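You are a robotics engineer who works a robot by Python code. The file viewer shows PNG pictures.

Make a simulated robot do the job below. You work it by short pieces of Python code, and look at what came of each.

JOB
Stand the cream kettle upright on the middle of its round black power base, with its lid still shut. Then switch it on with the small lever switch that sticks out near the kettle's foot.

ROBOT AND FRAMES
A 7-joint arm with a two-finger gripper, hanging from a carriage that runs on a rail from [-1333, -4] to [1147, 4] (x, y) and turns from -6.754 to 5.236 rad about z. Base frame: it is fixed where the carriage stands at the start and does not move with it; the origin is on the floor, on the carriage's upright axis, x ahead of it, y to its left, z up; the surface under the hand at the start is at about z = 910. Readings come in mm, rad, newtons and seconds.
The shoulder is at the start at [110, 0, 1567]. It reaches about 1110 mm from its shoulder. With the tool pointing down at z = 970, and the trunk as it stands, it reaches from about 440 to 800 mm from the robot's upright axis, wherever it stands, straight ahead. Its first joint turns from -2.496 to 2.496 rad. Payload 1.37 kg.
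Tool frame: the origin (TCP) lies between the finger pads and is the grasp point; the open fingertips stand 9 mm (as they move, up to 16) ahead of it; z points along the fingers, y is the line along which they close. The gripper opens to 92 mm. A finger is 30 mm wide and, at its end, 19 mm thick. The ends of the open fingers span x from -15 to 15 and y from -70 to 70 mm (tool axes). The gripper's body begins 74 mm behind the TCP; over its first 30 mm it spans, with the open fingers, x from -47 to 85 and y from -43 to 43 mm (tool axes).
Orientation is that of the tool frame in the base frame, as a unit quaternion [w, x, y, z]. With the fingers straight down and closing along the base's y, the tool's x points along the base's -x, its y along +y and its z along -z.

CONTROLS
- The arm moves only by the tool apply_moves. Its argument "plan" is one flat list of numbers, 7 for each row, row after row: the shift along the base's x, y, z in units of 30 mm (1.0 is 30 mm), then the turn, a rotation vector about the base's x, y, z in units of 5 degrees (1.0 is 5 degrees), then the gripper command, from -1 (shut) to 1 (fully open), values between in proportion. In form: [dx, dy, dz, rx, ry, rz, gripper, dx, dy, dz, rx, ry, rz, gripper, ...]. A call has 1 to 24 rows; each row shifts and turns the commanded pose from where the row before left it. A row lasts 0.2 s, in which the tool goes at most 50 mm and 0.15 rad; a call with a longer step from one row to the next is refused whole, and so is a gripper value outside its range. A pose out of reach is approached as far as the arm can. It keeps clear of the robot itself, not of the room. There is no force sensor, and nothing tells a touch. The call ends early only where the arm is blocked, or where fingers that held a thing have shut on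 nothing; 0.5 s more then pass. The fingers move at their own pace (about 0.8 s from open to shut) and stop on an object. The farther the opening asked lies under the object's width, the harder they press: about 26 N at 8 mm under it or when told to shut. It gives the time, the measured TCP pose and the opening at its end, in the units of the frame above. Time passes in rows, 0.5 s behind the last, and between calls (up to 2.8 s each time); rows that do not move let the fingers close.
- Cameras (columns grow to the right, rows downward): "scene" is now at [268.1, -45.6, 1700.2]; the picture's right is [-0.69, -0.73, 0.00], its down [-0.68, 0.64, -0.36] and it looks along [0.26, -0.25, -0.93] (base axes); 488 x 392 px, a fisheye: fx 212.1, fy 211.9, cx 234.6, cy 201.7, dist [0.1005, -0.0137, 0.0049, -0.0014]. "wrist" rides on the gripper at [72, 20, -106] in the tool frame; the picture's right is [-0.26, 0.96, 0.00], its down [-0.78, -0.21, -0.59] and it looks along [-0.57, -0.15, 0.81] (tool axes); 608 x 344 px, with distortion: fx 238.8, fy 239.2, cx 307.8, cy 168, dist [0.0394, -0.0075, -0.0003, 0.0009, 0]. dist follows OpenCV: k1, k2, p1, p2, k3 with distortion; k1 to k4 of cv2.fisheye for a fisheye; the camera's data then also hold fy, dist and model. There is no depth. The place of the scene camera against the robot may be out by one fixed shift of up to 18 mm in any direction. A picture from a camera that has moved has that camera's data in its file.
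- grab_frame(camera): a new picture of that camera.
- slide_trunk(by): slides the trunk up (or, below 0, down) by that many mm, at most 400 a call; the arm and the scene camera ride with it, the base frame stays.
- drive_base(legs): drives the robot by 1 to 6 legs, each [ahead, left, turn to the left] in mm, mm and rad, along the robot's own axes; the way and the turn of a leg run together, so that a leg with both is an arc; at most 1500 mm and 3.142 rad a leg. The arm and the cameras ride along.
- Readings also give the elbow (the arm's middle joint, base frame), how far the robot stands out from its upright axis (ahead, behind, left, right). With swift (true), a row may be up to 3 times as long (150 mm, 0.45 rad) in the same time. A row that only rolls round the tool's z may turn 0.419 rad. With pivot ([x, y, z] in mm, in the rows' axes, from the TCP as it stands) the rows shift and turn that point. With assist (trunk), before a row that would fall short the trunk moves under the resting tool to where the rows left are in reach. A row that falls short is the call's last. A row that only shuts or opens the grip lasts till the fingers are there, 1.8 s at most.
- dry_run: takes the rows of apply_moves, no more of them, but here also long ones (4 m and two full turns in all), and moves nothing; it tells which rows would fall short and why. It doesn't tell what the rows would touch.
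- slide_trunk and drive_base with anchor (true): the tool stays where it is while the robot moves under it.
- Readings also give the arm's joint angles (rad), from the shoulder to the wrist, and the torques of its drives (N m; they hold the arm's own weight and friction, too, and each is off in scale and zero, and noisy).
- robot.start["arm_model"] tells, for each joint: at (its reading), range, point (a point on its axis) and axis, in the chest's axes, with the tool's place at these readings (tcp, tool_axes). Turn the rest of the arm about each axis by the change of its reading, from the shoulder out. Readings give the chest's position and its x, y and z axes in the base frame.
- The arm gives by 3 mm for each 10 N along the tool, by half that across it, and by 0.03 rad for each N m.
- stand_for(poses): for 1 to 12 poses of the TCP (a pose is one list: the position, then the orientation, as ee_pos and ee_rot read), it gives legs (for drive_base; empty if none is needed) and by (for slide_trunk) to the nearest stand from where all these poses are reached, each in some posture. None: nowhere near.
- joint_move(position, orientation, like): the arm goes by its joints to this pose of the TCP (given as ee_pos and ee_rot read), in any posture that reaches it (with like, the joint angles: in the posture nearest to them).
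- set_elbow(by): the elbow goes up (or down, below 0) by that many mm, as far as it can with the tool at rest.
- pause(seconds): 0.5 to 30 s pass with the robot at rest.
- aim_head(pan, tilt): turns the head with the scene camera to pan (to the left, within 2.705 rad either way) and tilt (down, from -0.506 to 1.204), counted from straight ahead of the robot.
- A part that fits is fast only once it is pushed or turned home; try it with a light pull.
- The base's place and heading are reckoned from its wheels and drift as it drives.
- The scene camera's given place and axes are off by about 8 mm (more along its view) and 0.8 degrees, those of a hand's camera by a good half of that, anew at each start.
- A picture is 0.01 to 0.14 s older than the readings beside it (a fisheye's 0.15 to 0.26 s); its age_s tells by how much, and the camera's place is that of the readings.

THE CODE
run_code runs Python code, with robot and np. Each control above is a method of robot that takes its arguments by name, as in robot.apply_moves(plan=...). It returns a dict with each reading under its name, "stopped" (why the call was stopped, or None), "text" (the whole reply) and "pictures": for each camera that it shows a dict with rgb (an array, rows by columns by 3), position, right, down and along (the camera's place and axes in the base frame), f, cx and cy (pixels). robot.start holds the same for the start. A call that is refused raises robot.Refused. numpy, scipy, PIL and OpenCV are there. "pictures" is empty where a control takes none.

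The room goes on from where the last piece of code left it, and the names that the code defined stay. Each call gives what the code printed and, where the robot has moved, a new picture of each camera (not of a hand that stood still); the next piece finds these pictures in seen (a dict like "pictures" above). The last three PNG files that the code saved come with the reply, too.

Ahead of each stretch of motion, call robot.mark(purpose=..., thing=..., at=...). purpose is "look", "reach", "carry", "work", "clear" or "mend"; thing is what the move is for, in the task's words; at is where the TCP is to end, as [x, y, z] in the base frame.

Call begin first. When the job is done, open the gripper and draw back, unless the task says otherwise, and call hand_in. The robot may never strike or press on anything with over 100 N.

Request:
begin()

```text
The code runs in /workdir/runs/start0.
t: 0.0
ee_pos: [195.4, -634.7, 999.3]
ee_rot: [-0.001, 0.0, 1.0, 0.0]
opening: 92.0
joint angles: [1.838, 0.614, -0.321, -0.22, 0.204, -0.309, -1.337]
joint torques: [-0.2, 18.94, 3.29, 0.99, 0.25, 0.01, -0.09]
elbow: [155.7, -478.7, 1410.2]
trunk travel left (down, up): [-398.0, 183.0]
robot x, y, heading: [-0.1, 0.4, -0.001]
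stands out: [342.0, 140.0, 100.0, 707.0]
chest position: [1.0, -0.3, 1481.9]
chest axes: [[1.0, 0.0, 0.0], [0.0, 1.0, 0.0], [0.0, 0.0, 1.0]]
head pan, tilt: [-0.757, 1.201]
at 0 s; pictures: scene, wrist
```

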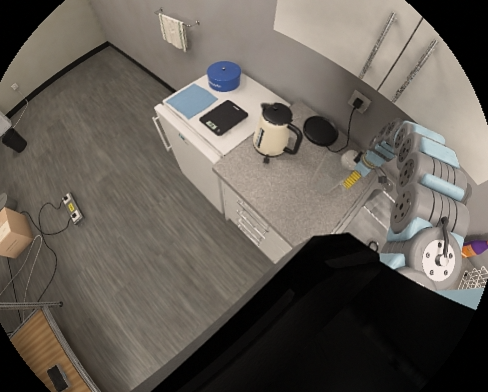

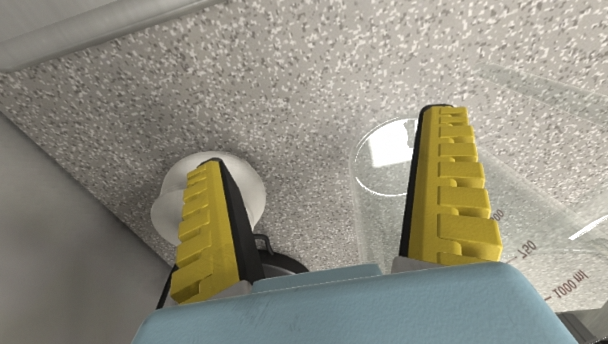

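```python
from PIL import Image
import cv2
print(robot.start.keys())
print(robot.start['arm_model'])
P=robot.start['pictures']
for k,v in P.items():
    print(k,{a:b for a,b in v.items() if a!='rgb'})
def crop(p,box,s,name):
    im=Image.fromarray(p['rgb']).crop(box)
    im=im.resize((im.width*s,im.height*s),Image.BICUBIC); im.save(name)
crop(P['scene'],(230,70,410,230),6,'a.png')
crop(P['scene'],(0,0,488,392),3,'b.png')
```

```text
dict_keys(['stopped', 'text', 't', 'ee_pos', 'ee_rot', 'opening', 'joint angles', 'joint torques', 'elbow', 'trunk travel left (down, up)', 'robot x, y, heading', 'stands out', 'chest position', 'chest axes', 'head pan, tilt', 'pictures', 'arm_model'])
{'at': [1.83748, 0.61488, -0.32079, -0.21904, 0.20368, -0.30875, -1.33745], 'range': [[-2.46091, 2.46091], [-0.41888, 0.64577], [-0.62832, 0.62832], [-0.29671, 0.64577], [-2.86234, 2.86234], [-0.68068, 0.68068], [-3.00197, 3.00197]], 'point': [[110.0, 0.0, 85.0], [82.7, -99.9, -78.5], [69.7, -229.0, -42.6], [157.3, -477.1, -70.5], [169.9, -530.1, -111.5], [195.0, -636.0, -268.7], [195.0, -636.0, -328.7]], 'axis': [[0.0, 0.0, -1.0], [-2.8939, 0.7908, 0.0], [-0.1425, -0.5216, -1.9255], [-3.6989, -1.3782, 0.6471], [0.1846, -0.7776, -0.6011], [-2.9189, -0.693, 0.0002], [-0.0001, 0.0002, -1.0]], 'slides': [False, False, False, False, False, False, False], 'tcp': [195.0, -636.0, -481.7], 'tool_axes': [[-1.0, 0.0003, 0.0001], [0.0003, 1.0, 0.0002], [-0.0001, 0.0002, -1.0]]}
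scene {'position': array([ 268.1,  -45.6, 1700.2]), 'right': array([-0.6876, -0.7261,  0.    ]), 'down': array([-0.6768,  0.6409, -0.3624]), 'along': array([ 0.2631, -0.2492, -0.932 ]), 'f': 212.1, 'cx': 234.6, 'cy': 201.7, 'fy': 211.9, 'dist': array([ 0.1005, -0.0137,  0.0049, -0.0014]), 'model': 'fisheye', 'age_s': 0.225}
wrist {'position': array([ 123. , -619.2, 1107. ]), 'right': array([2.625e-01, 9.649e-01, 2.000e-04]), 'down': array([ 0.78  , -0.2123,  0.5888]), 'along': array([ 0.5682, -0.1544, -0.8083]), 'f': 238.8, 'cx': 307.8, 'cy': 168.0, 'fy': 239.2, 'dist': array([ 0.0394, -0.0075, -0.0003,  0.0009,  0.    ]), 'model': 'radial', 'age_s': 0.025}
at 0 s; pictures: a.png, b.png
```

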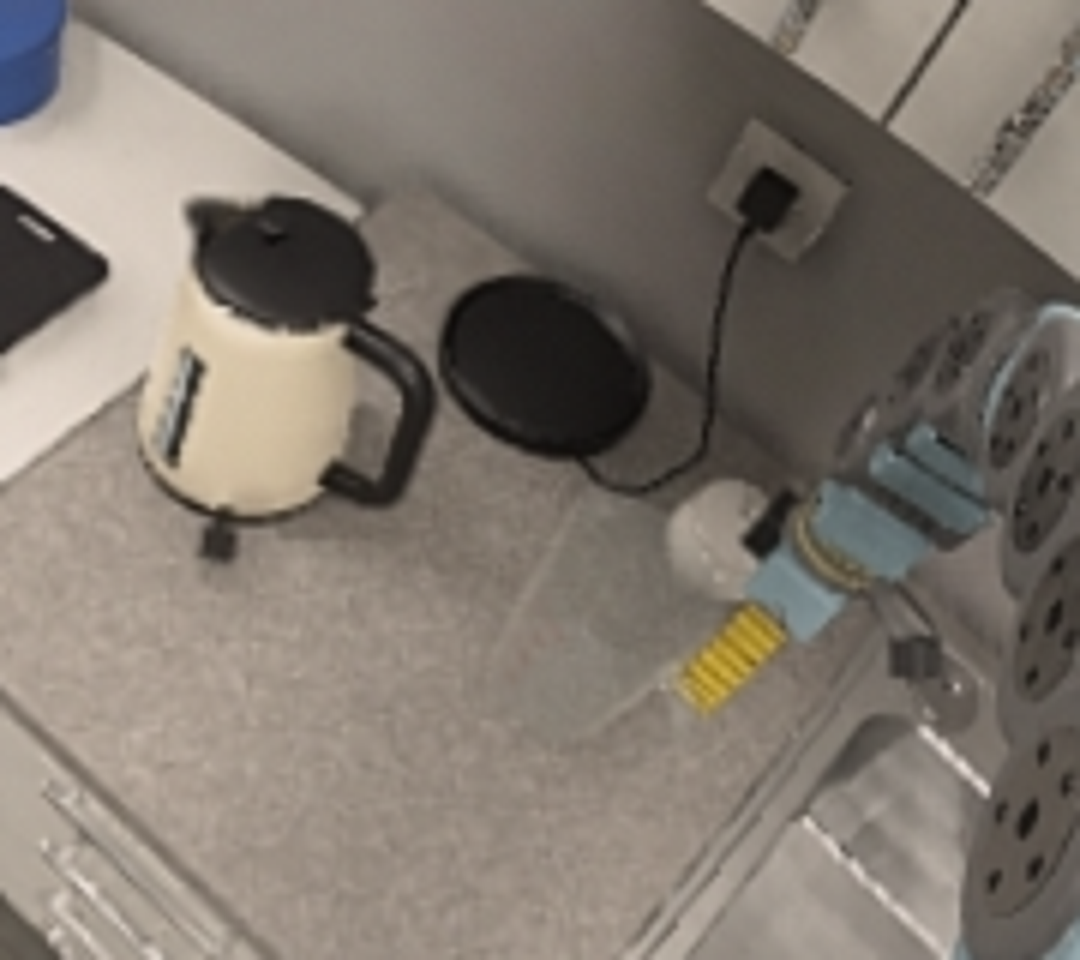

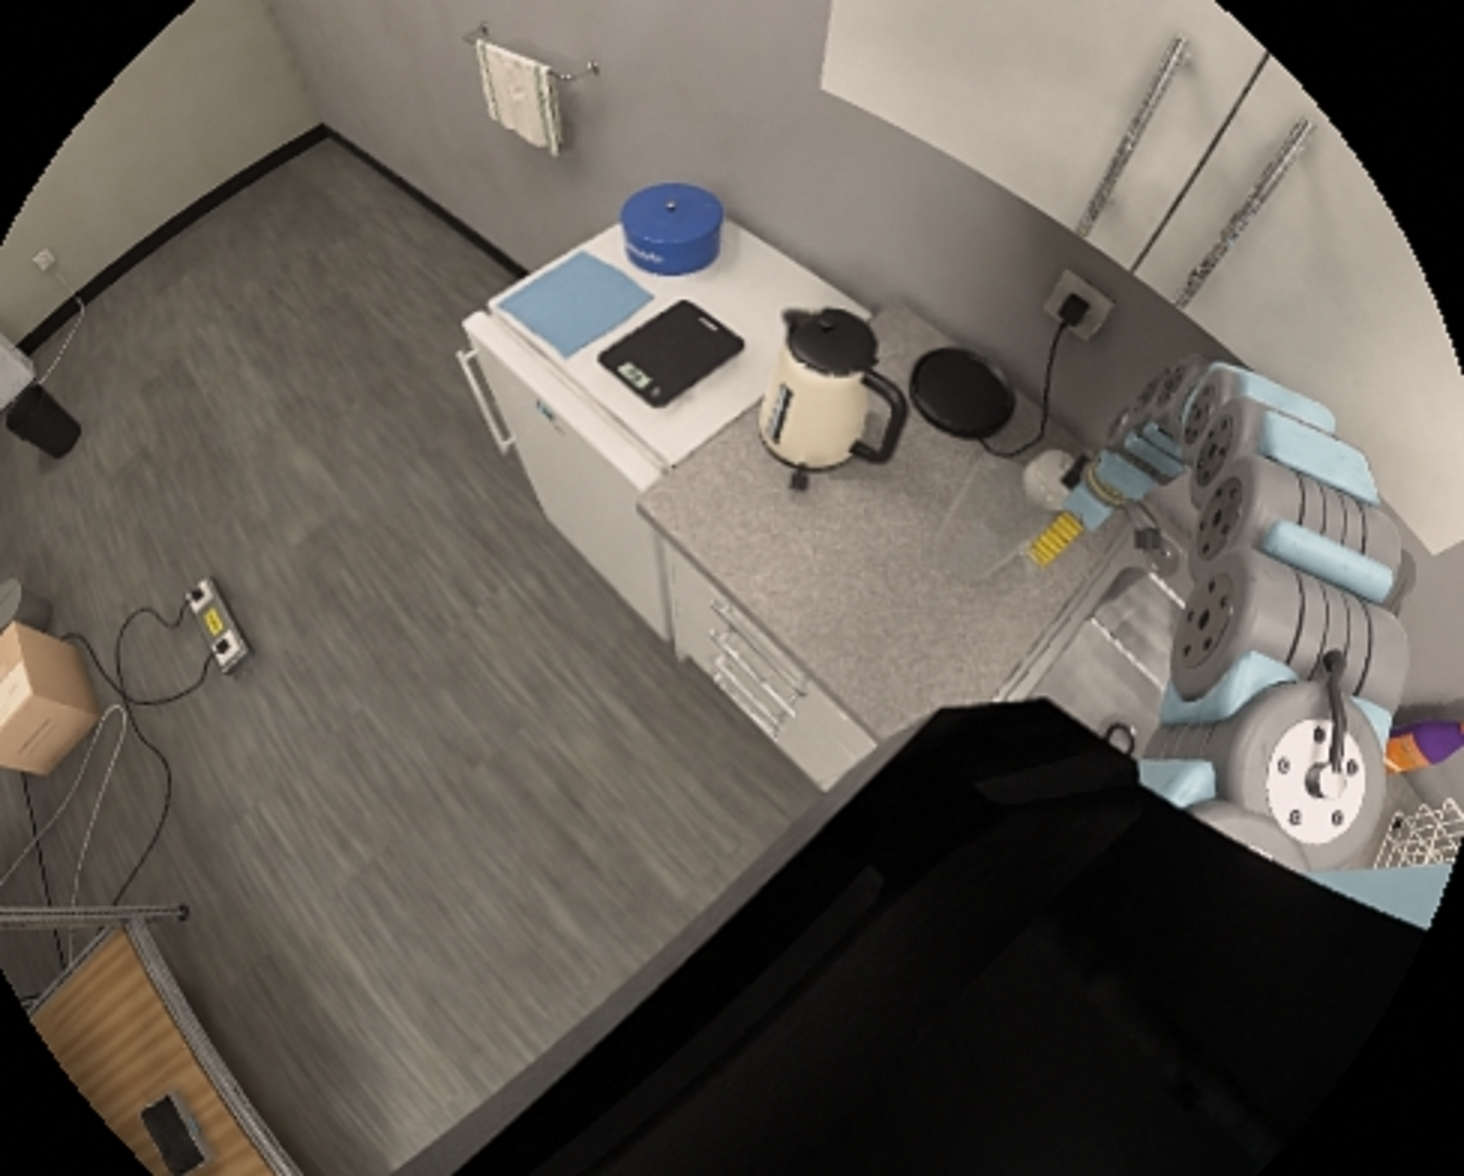

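```python
from scipy.spatial.transform import Rotation as R
from scipy.optimize import least_squares
np.set_printoptions(precision=3,suppress=True)
def K(p): return np.array([[p['f'],0,p['cx']],[0,p['fy'],p['cy']],[0,0,1.]])
def A(p): return np.array([p['right'],p['down'],p['along']]).T
def ray(p,uv):
    uv=np.array(uv,float).reshape(-1,1,2)
    if p['model']=='fisheye': n=cv2.fisheye.undistortPoints(uv,K(p),np.array(p['dist']))
    else: n=cv2.undistortPoints(uv,K(p),np.array(p['dist']))
    n=np.c_[n.reshape(-1,2),np.ones(len(uv))]
    d=n@A(p).T
    return d/np.linalg.norm(d,axis=1,keepdims=True)
def onz(p,uv,z):
    d=ray(p,uv); o=np.array(p['position'])
    return o+d*((z-o[2])/d[:,2])[:,None]
def proj(p,X):
    X=(np.array(X,float).reshape(-1,3)-p['position'])@A(p)
    if p['model']=='fisheye': u,_=cv2.fisheye.projectPoints(X.reshape(-1,1,3),np.zeros(3),np.zeros(3),K(p),np.array(p['dist']))
    else: u,_=cv2.projectPoints(X.reshape(-1,1,3),np.zeros(3),np.zeros(3),K(p),np.array(p['dist']))
    return u.reshape(-1,2)
def avg(cam,n=6):
    fs=[robot.grab_frame(camera=cam)['pictures'][cam] for i in range(n)]
    p=dict(fs[-1]); p['rgb']=np.mean([f['rgb'].astype(float) for f in fs],0).round().astype(np.uint8); return p
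def crop(p,box,s,name,g=1.0,pts=None):
    rgb=(255*(p['rgb']/255.)**g).astype(np.uint8)
    im=Image.fromarray(rgb).crop(box)
    im=np.array(im.resize((im.width*s,im.height*s),Image.BICUBIC))
    if pts is not None:
        for u in proj(p,pts):
            c=((u-np.array(box[:2])+.5)*s)
            if np.all(np.abs(c)<1e4): cv2.circle(im,(int(c[0]),int(c[1])),2,(255,0,0),-1)
    Image.fromarray(im).save(name)
def un(uv,box,s): return np.array(uv,float)/s-.5+np.array(box[:2])
S0=avg('scene',10); W0=avg('wrist',4)
box=(230,70,410,230)
crop(S0,box,7,'a.png',0.7)
crop(W0,(0,0,608,344),2,'b.png')
def q(uv,z): return onz(S0,un(uv,box,6),z)
print('base',q([[545,362]],930), q([[440,350],[650,380],[520,275],[570,455]],925))
print('switch',q([[218,543]],930))
print('kettle bottom',q([[140,440],[175,495],[230,520],[290,512],[325,490]],915))
for z in (1080,1100,1120,1140): print('lid',z,q([[285,265],[195,255],[375,275],[195,207],[355,335],[420,385]],z))
print('counter',q([[410,175],[0,690],[270,950],[0,490],[630,950],[800,480]],910))
print('jug',q([[555,690],[480,690]],910), 'shaker',q([[720,540]],950))
print(proj(S0,[[195.4,-634.7+58,990]]),un([690,700],box,6))
print(onz(W0,[[395,155],[210,200]],910))
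```

```text
base [[ 471.403 -811.992  930.   ]] [[ 538.611 -756.207  925.   ]
 [ 401.335 -876.197  925.   ]
 [ 544.585 -882.259  925.   ]
 [ 403.263 -753.754  925.   ]]
switch [[ 532.842 -480.659  930.   ]]
kettle bottom [[ 641.74  -513.843  915.   ]
 [ 588.562 -496.566  915.   ]
 [ 545.631 -510.494  915.   ]
 [ 520.109 -549.213  915.   ]
 [ 515.313 -584.323  915.   ]]
lid 1080 [[ 600.435 -592.842 1080.   ]
 [ 646.426 -553.961 1080.   ]
 [ 554.681 -633.136 1080.   ]
 [ 678.001 -588.316 1080.   ]
 [ 529.462 -580.25  1080.   ]
 [ 475.101 -580.124 1080.   ]]
lid 1100 [[ 589.718 -575.194 1100.   ]
 [ 634.226 -537.568 1100.   ]
 [ 545.439 -614.189 1100.   ]
 [ 664.783 -570.814 1100.   ]
 [ 521.034 -563.009 1100.   ]
 [ 468.426 -562.887 1100.   ]]
lid 1120 [[ 579.001 -557.547 1120.   ]
 [ 622.026 -521.174 1120.   ]
 [ 536.197 -595.243 1120.   ]
 [ 651.565 -553.313 1120.   ]
 [ 512.606 -545.767 1120.   ]
 [ 461.75  -545.649 1120.   ]]
lid 1140 [[ 568.284 -539.9   1140.   ]
 [ 609.825 -504.781 1140.   ]
 [ 526.956 -576.296 1140.   ]
 [ 638.346 -535.812 1140.   ]
 [ 504.177 -528.526 1140.   ]
 [ 455.075 -528.412 1140.   ]]
counter [[ 692.221 -922.162  910.   ]
 [ 561.132 -294.095  910.   ]
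 [ 306.696 -294.201  910.   ]
 [ 683.097 -407.224  910.   ]
 [ 132.101 -471.502  910.   ]
 [ 254.428 -913.559  910.   ]]
jug [[ 289.801 -585.419  910.   ]
 [ 328.766 -542.939  910.   ]] shaker [[ 272.309 -762.203  950.   ]]
[[345.922 193.07 ]] [344.5   186.167]
[[ 268.719 -570.599  910.   ]
 [ 275.476 -774.506  910.   ]]
at 0 s; pictures: a.png, b.png
```

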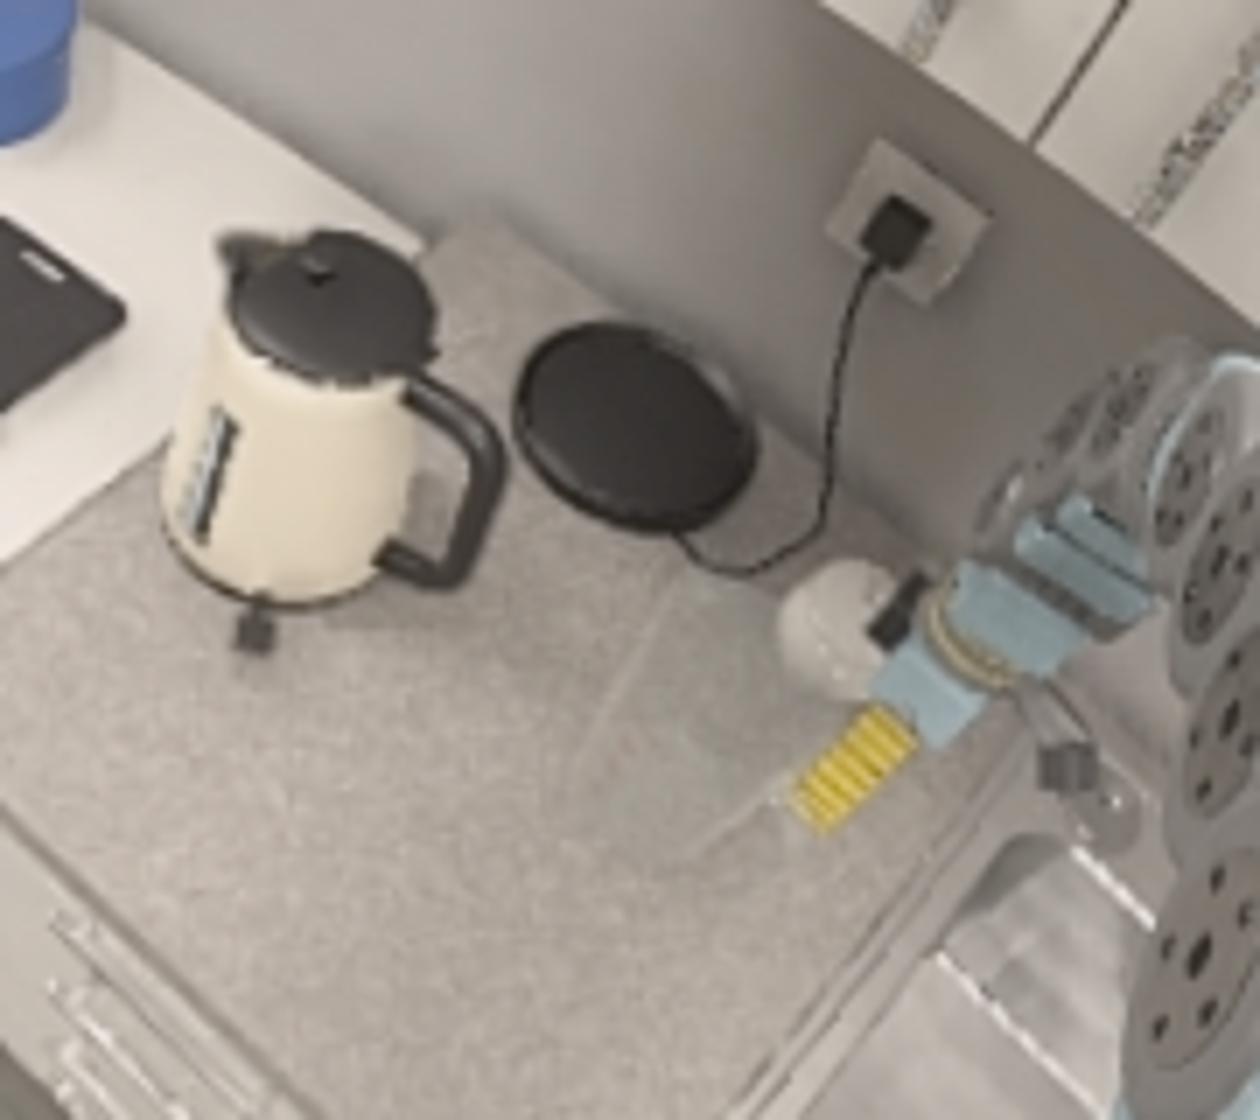

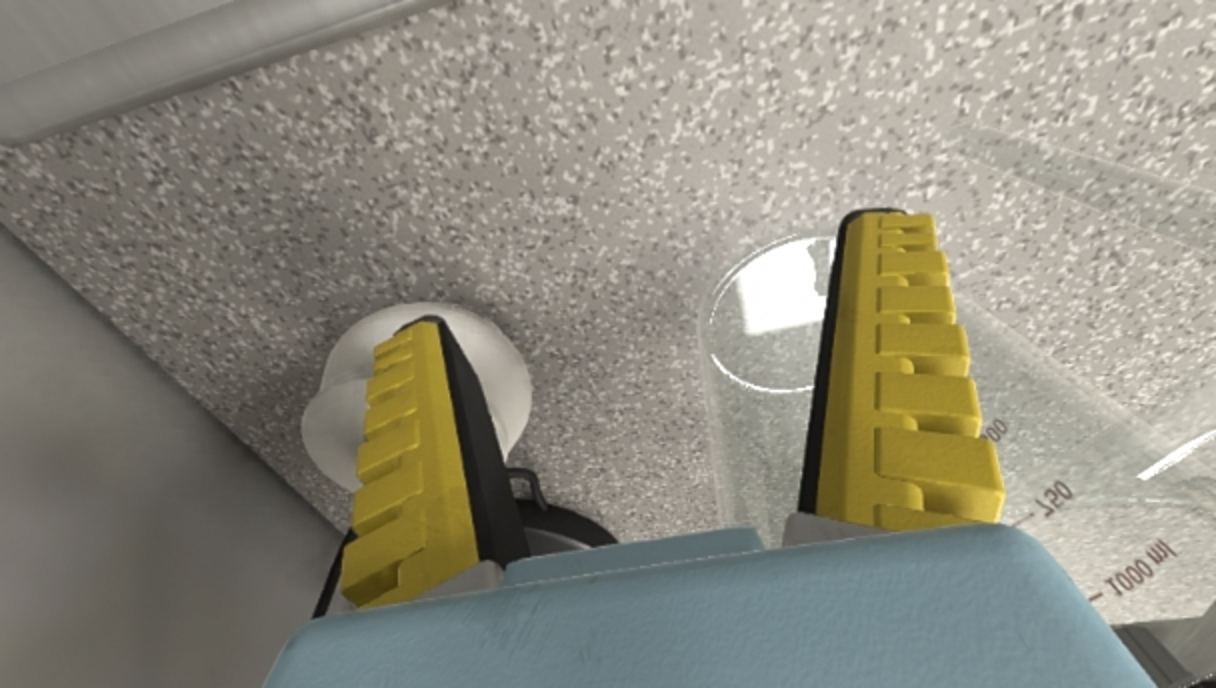

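```python
full=(0,0,488,392)
def ony(p,uv,y):
    d=ray(p,uv); o=np.array(p['position'])
    return o+d*((y-o[1])/d[:,1])[:,None]
e=un([[823,90],[960,155],[1080,230],[1135,272],[1220,340],[1432,553]],full,3)
for y in (-560,-590,-620): print(ony(S0,e,y))
print('socket',ony(S0,un([[878,138],[990,215],[928,303],[826,225]],box,7),-918))
# contrast stretch of the jug
b2=(295,135,375,215)
im=S0['rgb'][b2[1]:b2[3],b2[0]:b2[2]].astype(float)
g=(im[...,1]-im[...,0]); g=cv2.GaussianBlur(g,(0,0),0.8)
g=np.clip((g+12)*22,0,255).astype(np.uint8)
l=np.clip((im.mean(2)-100)*4,0,255).astype(np.uint8)
Image.fromarray(np.hstack([g,l])).resize((1600,800),Image.BICUBIC).save('a.png')
crop(S0,(245,92,315,172),14,'b.png',0.7)
```

```text
[[ 650.721 -560.    1414.507]
 [ 497.57  -560.    1418.469]
 [ 376.731 -560.    1417.202]
 [ 321.716 -560.    1414.457]
 [ 237.22  -560.    1412.953]
 [  -2.821 -560.    1410.504]]
[[ 673.035 -590.    1397.845]
 [ 510.953 -590.    1402.039]
 [ 383.067 -590.    1400.697]
 [ 324.843 -590.    1397.792]
 [ 235.419 -590.    1396.2  ]
 [ -18.621 -590.    1393.608]]
[[ 695.35  -620.    1381.184]
 [ 524.336 -620.    1385.608]
 [ 389.402 -620.    1384.193]
 [ 327.969 -620.    1381.128]
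 [ 233.618 -620.    1379.448]
 [ -34.421 -620.    1376.713]]
socket [[ 443.134 -918.    1155.426]
 [ 360.283 -918.    1157.444]
 [ 362.257 -918.    1077.296]
 [ 445.303 -918.    1078.874]]
at 0 s; pictures: a.png, b.png
```

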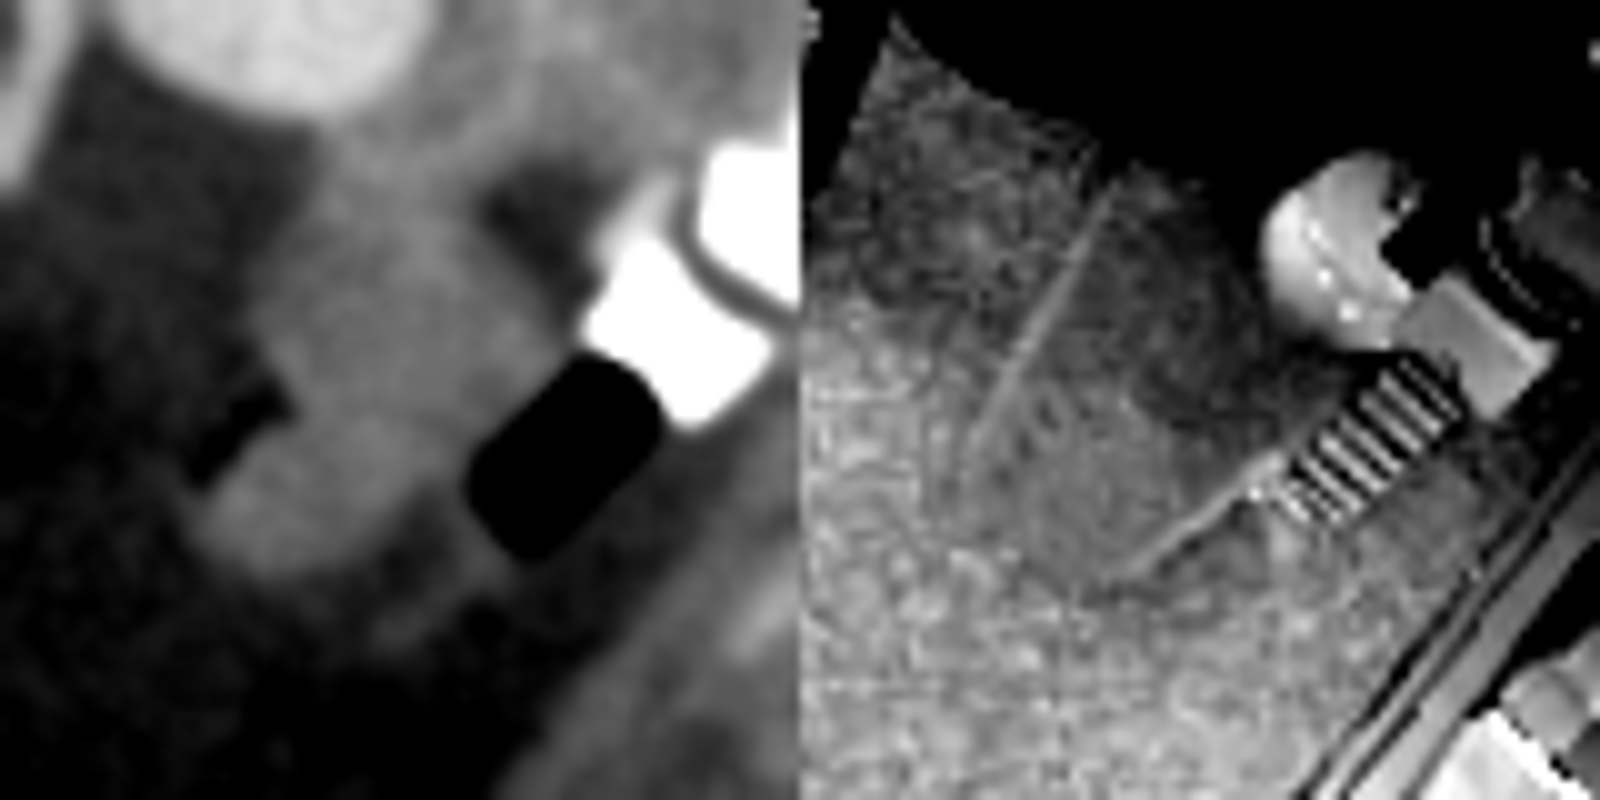

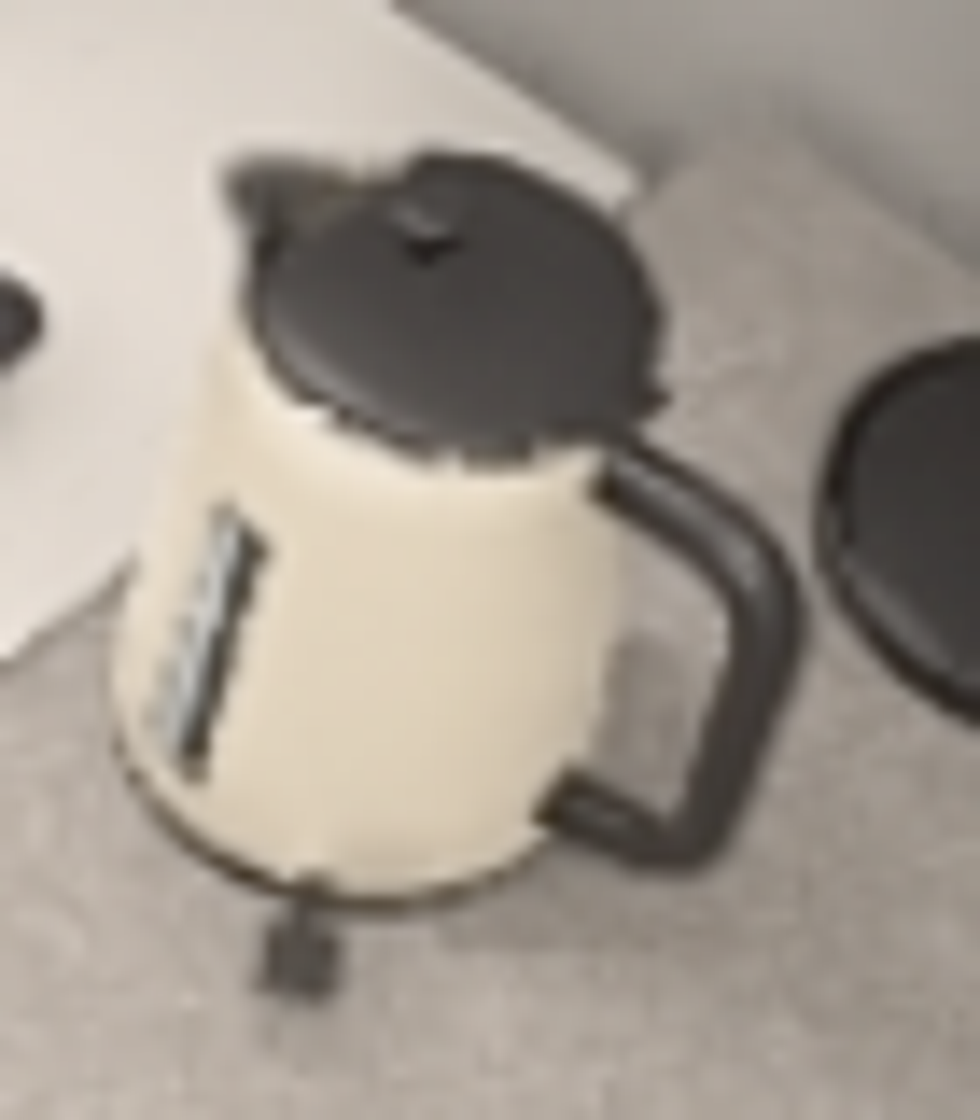

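```python
def tri(obs):
    M=np.zeros((3,3)); b=np.zeros(3)
    for p,uv in obs:
        d=ray(p,uv)[0]; N=np.eye(3)-np.outer(d,d); M+=N; b+=N@p['position']
    X=np.linalg.solve(M,b)
    return X,[np.round(proj(p,X)[0]-np.array(uv).ravel(),1) for p,uv in obs]
print('jug handle end',tri([(S0,[332,199]),(W0,[477,68])]))
print('jug bottom',tri([(S0,[324.5,185]),(W0,[400,155])]))
print('cord',tri([(S0,un([680,537],box,7)),(W0,[270,252])]))
for z in (1040,1060,1080): print(z,onz(S0,un([[420,300],[250,320],[560,330],[330,160],[500,570]],b2,10),z))
def circ(c,r,z,n=48):
    t=np.linspace(0,2*np.pi,n,endpoint=False); return np.c_[c[0]+r*np.cos(t),c[1]+r*np.sin(t),np.full(n,z)]
AM=robot.start['arm_model']
def fk(qq,chest):
    pts=np.array(AM['point']+[AM['tcp']],float); ax=np.array(AM['axis'],float); T=np.array(AM['tool_axes']).T
    for i in range(7):
        r=R.from_rotvec(ax[i]*(qq[i]-AM['at'][i]))
        pts[i+1:]=r.apply(pts[i+1:]-pts[i])+pts[i]
        if i<6: ax[i+1:]=r.apply(ax[i+1:])
        T=r.as_matrix()@T
    return pts+chest,T
rng=np.array(AM['range'])
def ik(pos,Rm,q0,chest):
    def f(qq):
        p,T=fk(qq,chest)
        return np.r_[p[-1]-pos,300*R.from_matrix(T@Rm.T).as_rotvec(),2*(qq-q0)*np.array([1,3,2,4,1,3,1])]
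    s=least_squares(f,np.clip(q0,rng[:,0]+1e-4,rng[:,1]-1e-4),bounds=(rng[:,0],rng[:,1]))
    return s.x,np.linalg.norm(s.fun[:6])
def cabdist(pts):
    X=np.vstack([np.linspace(pts[i],pts[i+1],15) for i in range(7)])
    dy=np.maximum(X[:,1]+585,0); dz=np.maximum(1398-X[:,2],0)
    d1=np.hypot(dy,dz).min()
    dy=np.maximum(X[:,1]+550,0); dz=np.maximum(1425-X[:,2],0); dx=np.maximum(np.abs(X[:,0]-322)-55,0)
    return round(d1),round(np.sqrt(dx**2+dy**2+dz**2).min())
def ori(az,tilt):
    # az: direction (deg) from kettle axis out to the hand; tilt: lean of the wrist outward
    a,t=np.radians([az,tilt]); o=np.array([np.cos(a),np.sin(a),0]); up=np.array([0,0,1.])
    z=-o*np.sin(t)-up*np.cos(t); x=o*np.cos(t)-up*np.sin(t)
    return np.c_[x,np.cross(z,x),z]
q0=np.array(robot.start['joint angles']); ch=np.array(robot.start['chest position'])
print('start',cabdist(fk(q0,ch)[0]))
for dz in (0,-100,-200):
  for dx in (0,200):
    c=ch+[dx,0,dz]; qq=q0; print('--',dx,dz)
    for name,pos,Rm in [('start',[195,-635,999],ori(180,0)),('up',[190,-635,1110],ori(180,0)),('pre',[420,-555,1150],ori(175,25)),('grasp',[475,-560,1050],ori(175,25)),('place',[398,-725,1090],ori(130,25)),('switch',[490,-710,945],ori(90,35))]:
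        qq,e=ik(np.array(pos),Rm,qq,c); p,_=fk(qq,c); print(name,round(e,1),qq,p[3].round(),p[5].round(),cabdist(p))
```

```text
jug handle end (array([ 204.568, -532.199,  947.597]), [array([1.7, 3.7]), array([-10.5,  26.5])])
jug bottom (array([ 272.028, -574.3  ,  922.523]), [array([0.2, 2.6]), array([-4.9, 11. ])])
cord (array([ 391.921, -754.143,  913.203]), [array([-1.1,  2. ]), array([-5.6,  6.6])])
1040 [[ 296.759 -611.878 1040.   ]
 [ 338.539 -550.658 1040.   ]
 [ 248.453 -647.245 1040.   ]
 [ 359.979 -637.44  1040.   ]
 [ 208.151 -540.282 1040.   ]]
1060 [[ 295.89  -594.724 1060.   ]
 [ 336.405 -535.358 1060.   ]
 [ 249.048 -629.019 1060.   ]
 [ 357.195 -619.511 1060.   ]
 [ 209.967 -525.296 1060.   ]]
1080 [[ 295.022 -577.569 1080.   ]
 [ 334.271 -520.058 1080.   ]
 [ 249.644 -610.793 1080.   ]
 [ 354.412 -601.582 1080.   ]
 [ 211.783 -510.31  1080.   ]]
start (62, 113)
-- 0 0
start 0.0 [ 1.84   0.615 -0.322 -0.221  0.206 -0.307 -1.339] [ 158. -477. 1411.] [ 195. -635. 1212.] (62, 113)
up 2.5 [ 2.313  0.646 -0.628 -0.047  0.35  -0.503 -1.101] [  79. -419. 1399.] [ 190. -638. 1323.] (47, 127)
pre 0.1 [ 2.039  0.361 -0.628  0.234 -0.168 -0.672 -0.907] [ 230. -340. 1229.] [ 330. -547. 1343.] (67, 82)
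grasp 0.0 [ 1.86   0.336 -0.519  0.197 -0.147 -0.583 -0.932] [ 259. -334. 1192.] [ 385. -552. 1243.] (158, 182)
place 0.0 [ 1.679  0.444 -0.303  0.151 -0.033 -0.517 -0.251] [ 229. -428. 1240.] [ 340. -656. 1283.] (115, 142)
switch 9.3 [ 1.089  0.446 -0.068  0.    -0.48  -0.288  0.829] [ 371. -377. 1232.] [ 484. -580. 1122.] (235, 242)
-- 200 0
start 0.0 [ 2.114  0.612 -0.288 -0.22   0.18  -0.307 -1.664] [ 210. -473. 1411.] [ 195. -635. 1212.] (64, 84)
up 19.5 [ 2.461  0.646 -0.527 -0.088  0.323 -0.483 -1.489] [ 171. -421. 1416.] [ 191. -658. 1317.] (39, 98)
pre 72.2 [ 2.451  0.646 -0.628 -0.04   0.807 -0.496 -1.202] [ 222. -411. 1399.] [ 330. -635. 1335.] (41, 54)
grasp 34.1 [ 2.267  0.646 -0.628 -0.178  0.952 -0.32  -1.485] [ 298. -420. 1399.] [ 385. -587. 1224.] (107, 97)
place 0.0 [ 2.189  0.646 -0.496 -0.14   0.578 -0.285 -0.596] [ 276. -449. 1420.] [ 340. -656. 1283.] (46, 45)
switch 0.1 [ 2.065  0.395 -0.533 -0.011 -0.792 -0.292  0.825] [ 377. -385. 1229.] [ 490. -588. 1120.] (234, 242)
-- 0 -100
start 0.3 [ 2.297  0.646 -0.628 -0.059  0.35  -0.487 -1.101] [  86. -420. 1299.] [ 195. -635. 1212.] (143, 204)
up 0.0 [ 2.367  0.646 -0.625  0.057  0.367 -0.633 -1.015] [  55. -418. 1300.] [ 190. -635. 1323.] (75, 128)
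pre 4.0 [ 2.093  0.5   -0.628  0.207  0.262 -0.681 -0.603] [ 183. -396. 1203.] [ 332. -552. 1344.] (64, 81)
grasp 0.0 [ 2.004  0.43  -0.621  0.165  0.021 -0.602 -0.723] [ 226. -368. 1162.] [ 385. -552. 1243.] (158, 182)
place 0.0 [ 1.786  0.512 -0.381  0.141  0.042 -0.559 -0.144] [ 212. -447. 1207.] [ 340. -656. 1283.] (115, 142)
switch 0.0 [ 1.304  0.427 -0.225  0.121 -0.506 -0.437  0.679] [ 348. -374. 1119.] [ 490. -588. 1119.] (277, 307)
-- 200 -100
start 15.7 [ 2.461  0.646 -0.536 -0.097  0.328 -0.468 -1.484] [ 175. -421. 1314.] [ 196. -653. 1207.] (133, 163)
up 34.4 [ 2.461  0.646 -0.496  0.013  0.317 -0.628 -1.421] [ 156. -423. 1320.] [ 195. -677. 1323.] (68, 125)
pre 46.5 [ 2.461  0.549 -0.628  0.165  0.553 -0.681 -0.818] [ 226. -403. 1234.] [ 344. -600. 1350.] (48, 75)
grasp 37.1 [ 2.329  0.376 -0.628  0.204 -0.01  -0.681 -1.072] [ 323. -365. 1136.] [ 388. -594. 1234.] (164, 191)
place 0.0 [ 2.157  0.467 -0.447  0.201  0.044 -0.622 -0.404] [ 284. -432. 1170.] [ 340. -656. 1283.] (115, 142)
switch 0.0 [ 1.748  0.321 -0.367  0.257 -0.584 -0.493  0.201] [ 442. -345. 1051.] [ 490. -588. 1119.] (279, 326)
-- 0 -200
start 0.3 [ 2.359  0.645 -0.628  0.048  0.36  -0.621 -1.015] [  60. -417. 1198.] [ 195. -635. 1212.] (184, 225)
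up 43.7 [ 2.326  0.646 -0.566  0.107  0.416 -0.681 -0.995] [  47. -431. 1209.] [ 178. -636. 1290.] (108, 162)
pre 0.0 [ 2.11   0.646 -0.578  0.174  0.719 -0.656 -0.402] [ 145. -431. 1207.] [ 330. -547. 1343.] (67, 82)
grasp 0.0 [ 2.054  0.585 -0.628  0.13   0.454 -0.589 -0.509] [ 189. -410. 1158.] [ 385. -552. 1243.] (158, 182)
place 0.0 [ 1.844  0.617 -0.405  0.089  0.261 -0.559 -0.05 ] [ 193. -460. 1206.] [ 340. -656. 1283.] (115, 142)
switch 0.0 [ 1.533  0.487 -0.396  0.108 -0.509 -0.493  0.74 ] [ 326. -393. 1084.] [ 490. -588. 1119.] (279, 318)
-- 200 -200
start 33.9 [ 2.461  0.646 -0.504  0.003  0.318 -0.614 -1.417] [ 160. -423. 1219.] [ 200. -676. 1211.] (175, 217)
up 50.1 [ 2.461  0.646 -0.463  0.075  0.36  -0.681 -1.39 ] [ 141. -423. 1225.] [ 184. -667. 1293.] (105, 156)
pre 30.9 [ 2.461  0.646 -0.591  0.178  0.882 -0.681 -0.622] [ 201. -415. 1205.] [ 346. -575. 1344.] (55, 81)
grasp 35.1 [ 2.379  0.537 -0.628  0.176  0.503 -0.681 -0.757] [ 261. -407. 1127.] [ 388. -594. 1249.] (149, 176)
place 0.0 [ 2.226  0.575 -0.468  0.16   0.302 -0.625 -0.244] [ 248. -449. 1162.] [ 340. -656. 1283.] (115, 142)
switch 0.0 [ 1.893  0.369 -0.499  0.254 -0.67  -0.555  0.221] [ 434. -364. 1007.] [ 490. -588. 1119.] (279, 326)
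at 0 s; pictures: none, as the robot has not moved
```

```python
def fitc(X):
    s=least_squares(lambda v:np.hypot(X[:,0]-v[0],X[:,1]-v[1])-v[2],[X[:,0].mean(),X[:,1].mean(),50]); return s.x,np.abs(s.fun).max()
wf=(0,0,608,344)
X=onz(W0,un([[830,238],[790,240],[745,260],[715,295],[709,330],[720,365],[750,387],[780,391],[810,388]],wf,2),915)
print(fitc(X))
c=fitc(X)[0]
pts=np.vstack([circ(c,c[2]+3,912),circ(c,52,990),circ(c,61,1065)])
pts=pts[(pts-W0['position'])@W0['along']>60]
crop(W0,wf,2,'a.png',1,pts)
pp,_=fk(q0,ch)
crop(S0,(290,90,488,300),6,'b.png',0.8,np.vstack([pts]+[np.linspace(pp[i],pp[i+1],15) for i in range(7)]))
```

```text
(array([ 272.736, -568.018,   44.767]), np.float64(1.267373348293745))
at 0 s; pictures: a.png, b.png
```

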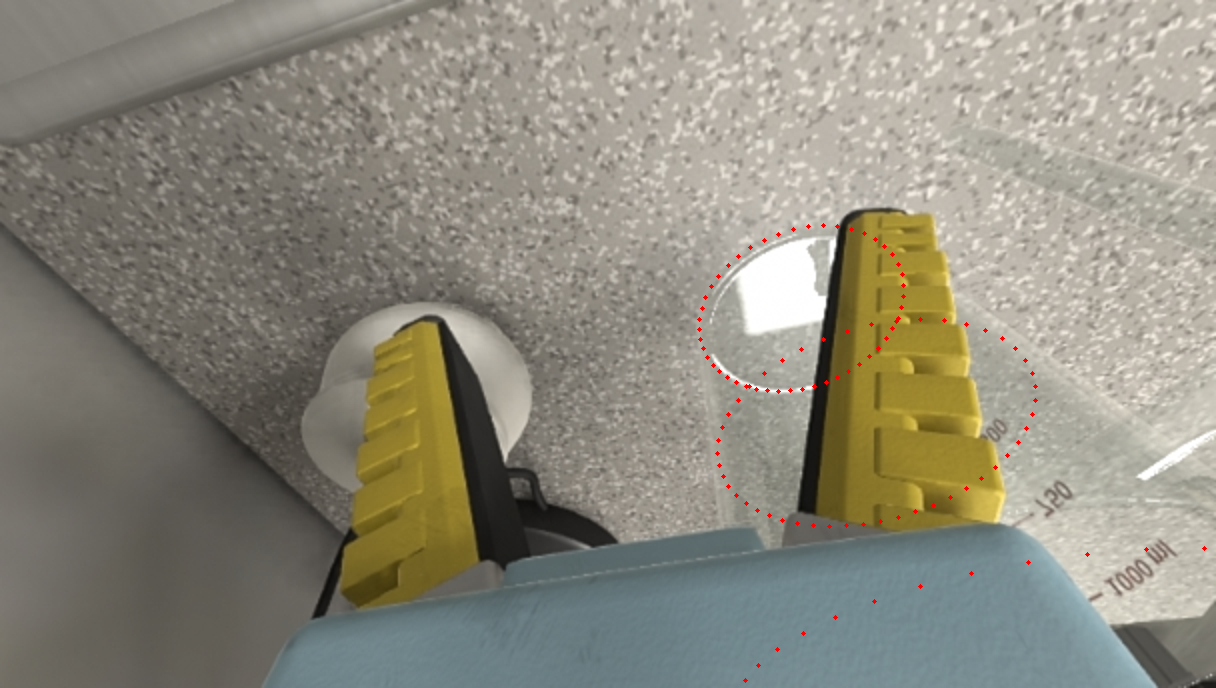

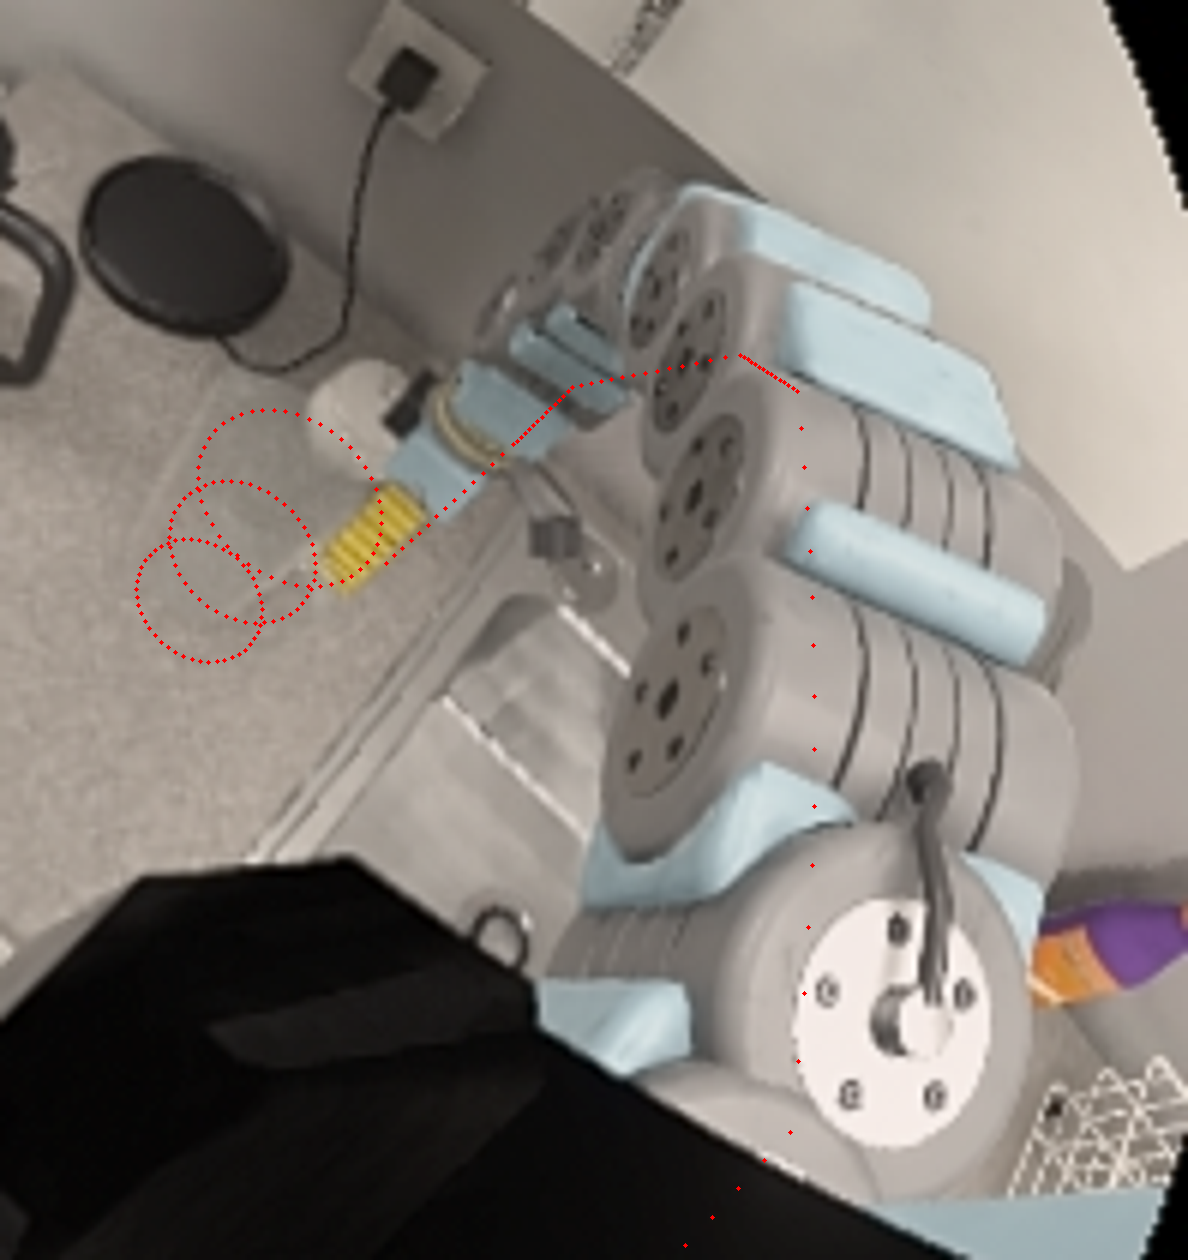

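```python
def fk2(qq,chest):
    p=np.array([110.,0,0])+chest; T=R.from_rotvec([0,0,-qq[0]]).as_matrix()
    # local: link runs along -z
    pts=[];axs=[]
    def J(ax,a,L):
        nonlocal p,T
        ax=np.array(ax,float); pts.append(p.copy()); axs.append(T@ax)
        T=T@R.from_rotvec(ax*a).as_matrix(); p=p+T@np.array([0,0,-L])
    for i in range(3): J([0,-1,0],qq[1],68.2)
    for i in range(2): J([-1,0,0],qq[2],68.2)
    for i in range(4): J([0,-1,0],qq[3],68.2)
    J([0,0,-1],qq[4],60.7)
    for L in (68.2,68.2,60): J([0,-1,0],qq[5],L)
    J([0,0,-1],qq[6],153)
    pts.append(p)
    return np.array(pts),T@TO,np.array(axs)
TO=np.eye(3)
p,T,ax=fk2(AM['at'],np.zeros(3)); TO=T.T@np.array(AM['tool_axes']).T
print(p[[2,4,8,9,12,13,14]],TO)
def ik2(pos,Rm,q0,chest):
    def f(qq):
        p,T,_=fk2(qq,chest)
        return np.r_[p[-1]-pos,300*R.from_matrix(T@Rm.T).as_rotvec(),1*(qq-q0)*np.array([1,3,2,4,1,3,1])]
    s=least_squares(f,np.clip(q0,rng[:,0]+1e-4,rng[:,1]-1e-4),bounds=(rng[:,0],rng[:,1]))
    return s.x,np.linalg.norm(s.fun[:6])
def surf(qq,c):
    p,T,ax=fk2(qq,c); out=[]
    for i in [3,4,5,6,7,8,10,11,12]:
        a=ax[i]; u=np.cross(a,[.3,.2,.9]); u/=np.linalg.norm(u); v=np.cross(a,u)
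        for s in (-55,55):
            for t in np.linspace(0,6.283,20): out.append(p[i]+s*a+37*(u*np.cos(t)+v*np.sin(t)))
    return np.array(out)
def cab(qq,c):
    X=surf(qq,c)
    dy=X[:,1]+585; dz=1390-X[:,2]
    d1=np.where((dy<0)&(dz<0),np.maximum(dy,dz),np.hypot(np.maximum(dy,0),np.maximum(dz,0))).min()
    dy=np.maximum(X[:,1]+550,0); dz=np.maximum(1415-X[:,2],0); dx=np.maximum(np.abs(X[:,0]-322)-55,0)
    return round(d1),round(np.sqrt(dx**2+dy**2+dz**2).min())
print(cab(q0,ch))
crop(S0,(290,90,488,300),6,'b.png',0.8,surf(q0,ch))
Rx=lambda d:R.from_rotvec([np.radians(d),0,0]).as_matrix()
for dz in (-100,-200,-300):
  for dx in (0,-150):
    c=ch+[dx,0,dz]; qq=q0; print('--',dx,dz)
    for name,pos,Rm in [('start',[195,-635,999],ori(180,0)),('up',[190,-670,1105],Rx(-25)@ori(180,5)),('mid',[320,-660,1115],Rx(-20)@ori(180,20)),('pre',[420,-555,1110],ori(175,25)),('grasp',[475,-560,1050],ori(175,25)),('place',[430,-700,1090],ori(110,25)),('switch',[536,-729,945],ori(70,35))]:
        qq,e=ik2(np.array(pos),Rm,qq,c); p,_,_=fk2(qq,c); print(name,round(e,1),qq,p[8].round(),p[:12,2].min().round(),cab(qq,c))
```

```text
[[  82.694  -99.951  -78.519]
 [  69.715 -229.063  -42.573]
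 [ 157.336 -477.257  -70.52 ]
 [ 169.931 -530.292 -111.507]
 [ 195.034 -636.06  -268.577]
 [ 195.022 -636.052 -328.577]
 [ 194.989 -636.033 -481.577]] [[-1.  0.  0.]
 [ 0.  1.  0.]
 [-0.  0. -1.]]
(21, 56)
-- 0 -100
start 0.0 [ 2.228  0.646 -0.571 -0.11   0.344 -0.435 -1.208] [ 122. -443. 1352.] 1274.0 (36, 77)
up 0.0 [ 2.044  0.284 -0.628  0.35  -0.887 -0.648 -1.72 ] [ 203. -365. 1229.] 1164.0 (43, 65)
mid 0.0 [ 2.01   0.317 -0.592  0.312 -0.472 -0.659 -1.426] [ 210. -379. 1234.] 1175.0 (37, 35)
pre 20.5 [ 2.059  0.369 -0.628  0.229 -0.121 -0.681 -0.892] [ 219. -385. 1258.] 1203.0 (34, 35)
grasp 0.0 [ 1.949  0.312 -0.628  0.232 -0.315 -0.635 -0.936] [ 266. -358. 1216.] 1176.0 (96, 93)
place 0.0 [ 1.642  0.412 -0.394  0.209 -0.359 -0.573  0.154] [ 287. -410. 1249.] 1212.0 (30, 55)
switch 40.0 [ 0.907  0.477 -0.02  -0.007 -0.584 -0.354  1.23 ] [ 423. -380. 1222.] 1170.0 (153, 196)
-- -150 -100
start 0.0 [ 1.643  0.646 -0.326 -0.168  0.234 -0.402 -1.109] [ 108. -459. 1368.] 1275.0 (31, 77)
up 30.2 [ 2.147  0.646 -0.628 -0.022  0.165 -0.421 -0.894] [  46. -418. 1375.] 1309.0 (-8, 63)
mid 0.0 [ 2.059  0.611 -0.616 -0.002  0.28  -0.387 -0.886] [  77. -414. 1357.] 1303.0 (8, 40)
pre 0.0 [ 1.865  0.606 -0.568 -0.003  0.485 -0.437 -0.654] [ 135. -404. 1359.] 1302.0 (21, 48)
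grasp 0.0 [ 1.56   0.557 -0.416 -0.018  0.346 -0.408 -0.693] [ 194. -409. 1318.] 1291.0 (65, 79)
place 5.7 [ 0.948  0.558 -0.006 -0.002 -0.125 -0.413  0.3  ] [ 258. -408. 1336.] 1294.0 (19, 24)
switch 120.4 [ 0.782  0.481 -0.019 -0.01  -0.601 -0.329  1.335] [ 319. -339. 1227.] 1177.0 (174, 181)
-- 0 -200
start 0.0 [ 2.347  0.646 -0.601 -0.006  0.343 -0.559 -1.132] [  99. -431. 1286.] 1209.0 (55, 101)
up 22.4 [ 2.256  0.425 -0.628  0.261 -0.443 -0.681 -1.393] [ 131. -402. 1213.] 1133.0 (32, 72)
mid 0.0 [ 2.142  0.427 -0.605  0.267 -0.169 -0.681 -1.189] [ 166. -403. 1213.] 1133.0 (35, 46)
pre 9.2 [ 2.154  0.491 -0.628  0.2    0.26  -0.681 -0.675] [ 183. -404. 1243.] 1170.0 (30, 53)
grasp 0.0 [ 2.01   0.42  -0.628  0.21  -0.011 -0.659 -0.737] [ 239. -387. 1191.] 1130.0 (93, 102)
place 0.0 [ 1.673  0.493 -0.394  0.189 -0.206 -0.612  0.224] [ 276. -426. 1230.] 1168.0 (31, 56)
switch 25.2 [ 0.903  0.525 -0.022 -0.006 -0.55  -0.407  1.15 ] [ 433. -386. 1189.] 1162.0 (162, 211)
-- -150 -200
start 0.0 [ 1.881  0.646 -0.452 -0.047  0.286 -0.538 -0.997] [  74. -447. 1297.] 1209.0 (50, 105)
up 0.1 [ 2.029  0.447 -0.628  0.234 -0.485 -0.66  -1.142] [  76. -389. 1220.] 1145.0 (33, 89)
mid 0.0 [ 1.767  0.486 -0.453  0.211 -0.028 -0.62  -0.962] [ 111. -418. 1234.] 1164.0 (23, 52)
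pre 0.0 [ 1.607  0.505 -0.407  0.192  0.259 -0.651 -0.574] [ 159. -409. 1245.] 1176.0 (32, 58)
grasp 0.0 [ 1.407  0.496 -0.314  0.152  0.233 -0.589 -0.617] [ 205. -404. 1217.] 1169.0 (87, 101)
place 9.5 [ 0.947  0.608 -0.006 -0.    -0.118 -0.461  0.281] [ 255. -403. 1304.] 1202.0 (25, 39)
switch 105.7 [ 0.777  0.525 -0.02  -0.009 -0.575 -0.373  1.265] [ 328. -343. 1187.] 1159.0 (187, 200)
-- 0 -300
start 0.0 [ 2.285  0.646 -0.529  0.068  0.351 -0.668 -1.104] [  93. -434. 1227.] 1109.0 (75, 120)
up 0.6 [ 2.439  0.578 -0.628  0.215  0.071 -0.681 -1.126] [  74. -397. 1212.] 1097.0 (33, 91)
mid 0.0 [ 2.179  0.574 -0.516  0.205  0.328 -0.66  -0.978] [ 122. -424. 1215.] 1097.0 (26, 54)
pre 0.0 [ 2.116  0.601 -0.536  0.184  0.63  -0.681 -0.542] [ 163. -416. 1230.] 1101.0 (33, 59)
grasp 0.0 [ 2.031  0.57  -0.562  0.158  0.463 -0.635 -0.571] [ 210. -414. 1192.] 1096.0 (89, 105)
place 0.0 [ 1.685  0.615 -0.357  0.112  0.067 -0.601  0.299] [ 261. -433. 1237.] 1103.0 (28, 53)
switch 21.5 [ 0.901  0.575 -0.023 -0.005 -0.526 -0.453  1.075] [ 435. -386. 1157.] 1097.0 (175, 222)
-- -150 -300
start 0.0 [ 1.832  0.646 -0.393  0.032  0.276 -0.65  -0.976] [  68. -447. 1237.] 1109.0 (69, 122)
up 0.0 [ 2.142  0.646 -0.568  0.141  0.168 -0.623 -0.898] [  27. -408. 1246.] 1109.0 (20, 99)
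mid 0.0 [ 1.809  0.633 -0.414  0.116  0.334 -0.583 -0.865] [  88. -427. 1250.] 1106.0 (19, 54)
pre 0.0 [ 1.615  0.643 -0.362  0.094  0.565 -0.613 -0.54 ] [ 145. -414. 1261.] 1108.0 (28, 55)
grasp 0.0 [ 1.42   0.614 -0.298  0.068  0.44  -0.569 -0.587] [ 197. -410. 1226.] 1103.0 (85, 101)
place 24.1 [ 0.947  0.646 -0.006  0.017 -0.115 -0.511  0.261] [ 248. -393. 1262.] 1109.0 (38, 62)
switch 101.1 [ 0.773  0.569 -0.022 -0.008 -0.556 -0.412  1.197] [ 331. -343. 1148.] 1096.0 (201, 220)
at 0 s; pictures: b.png
```

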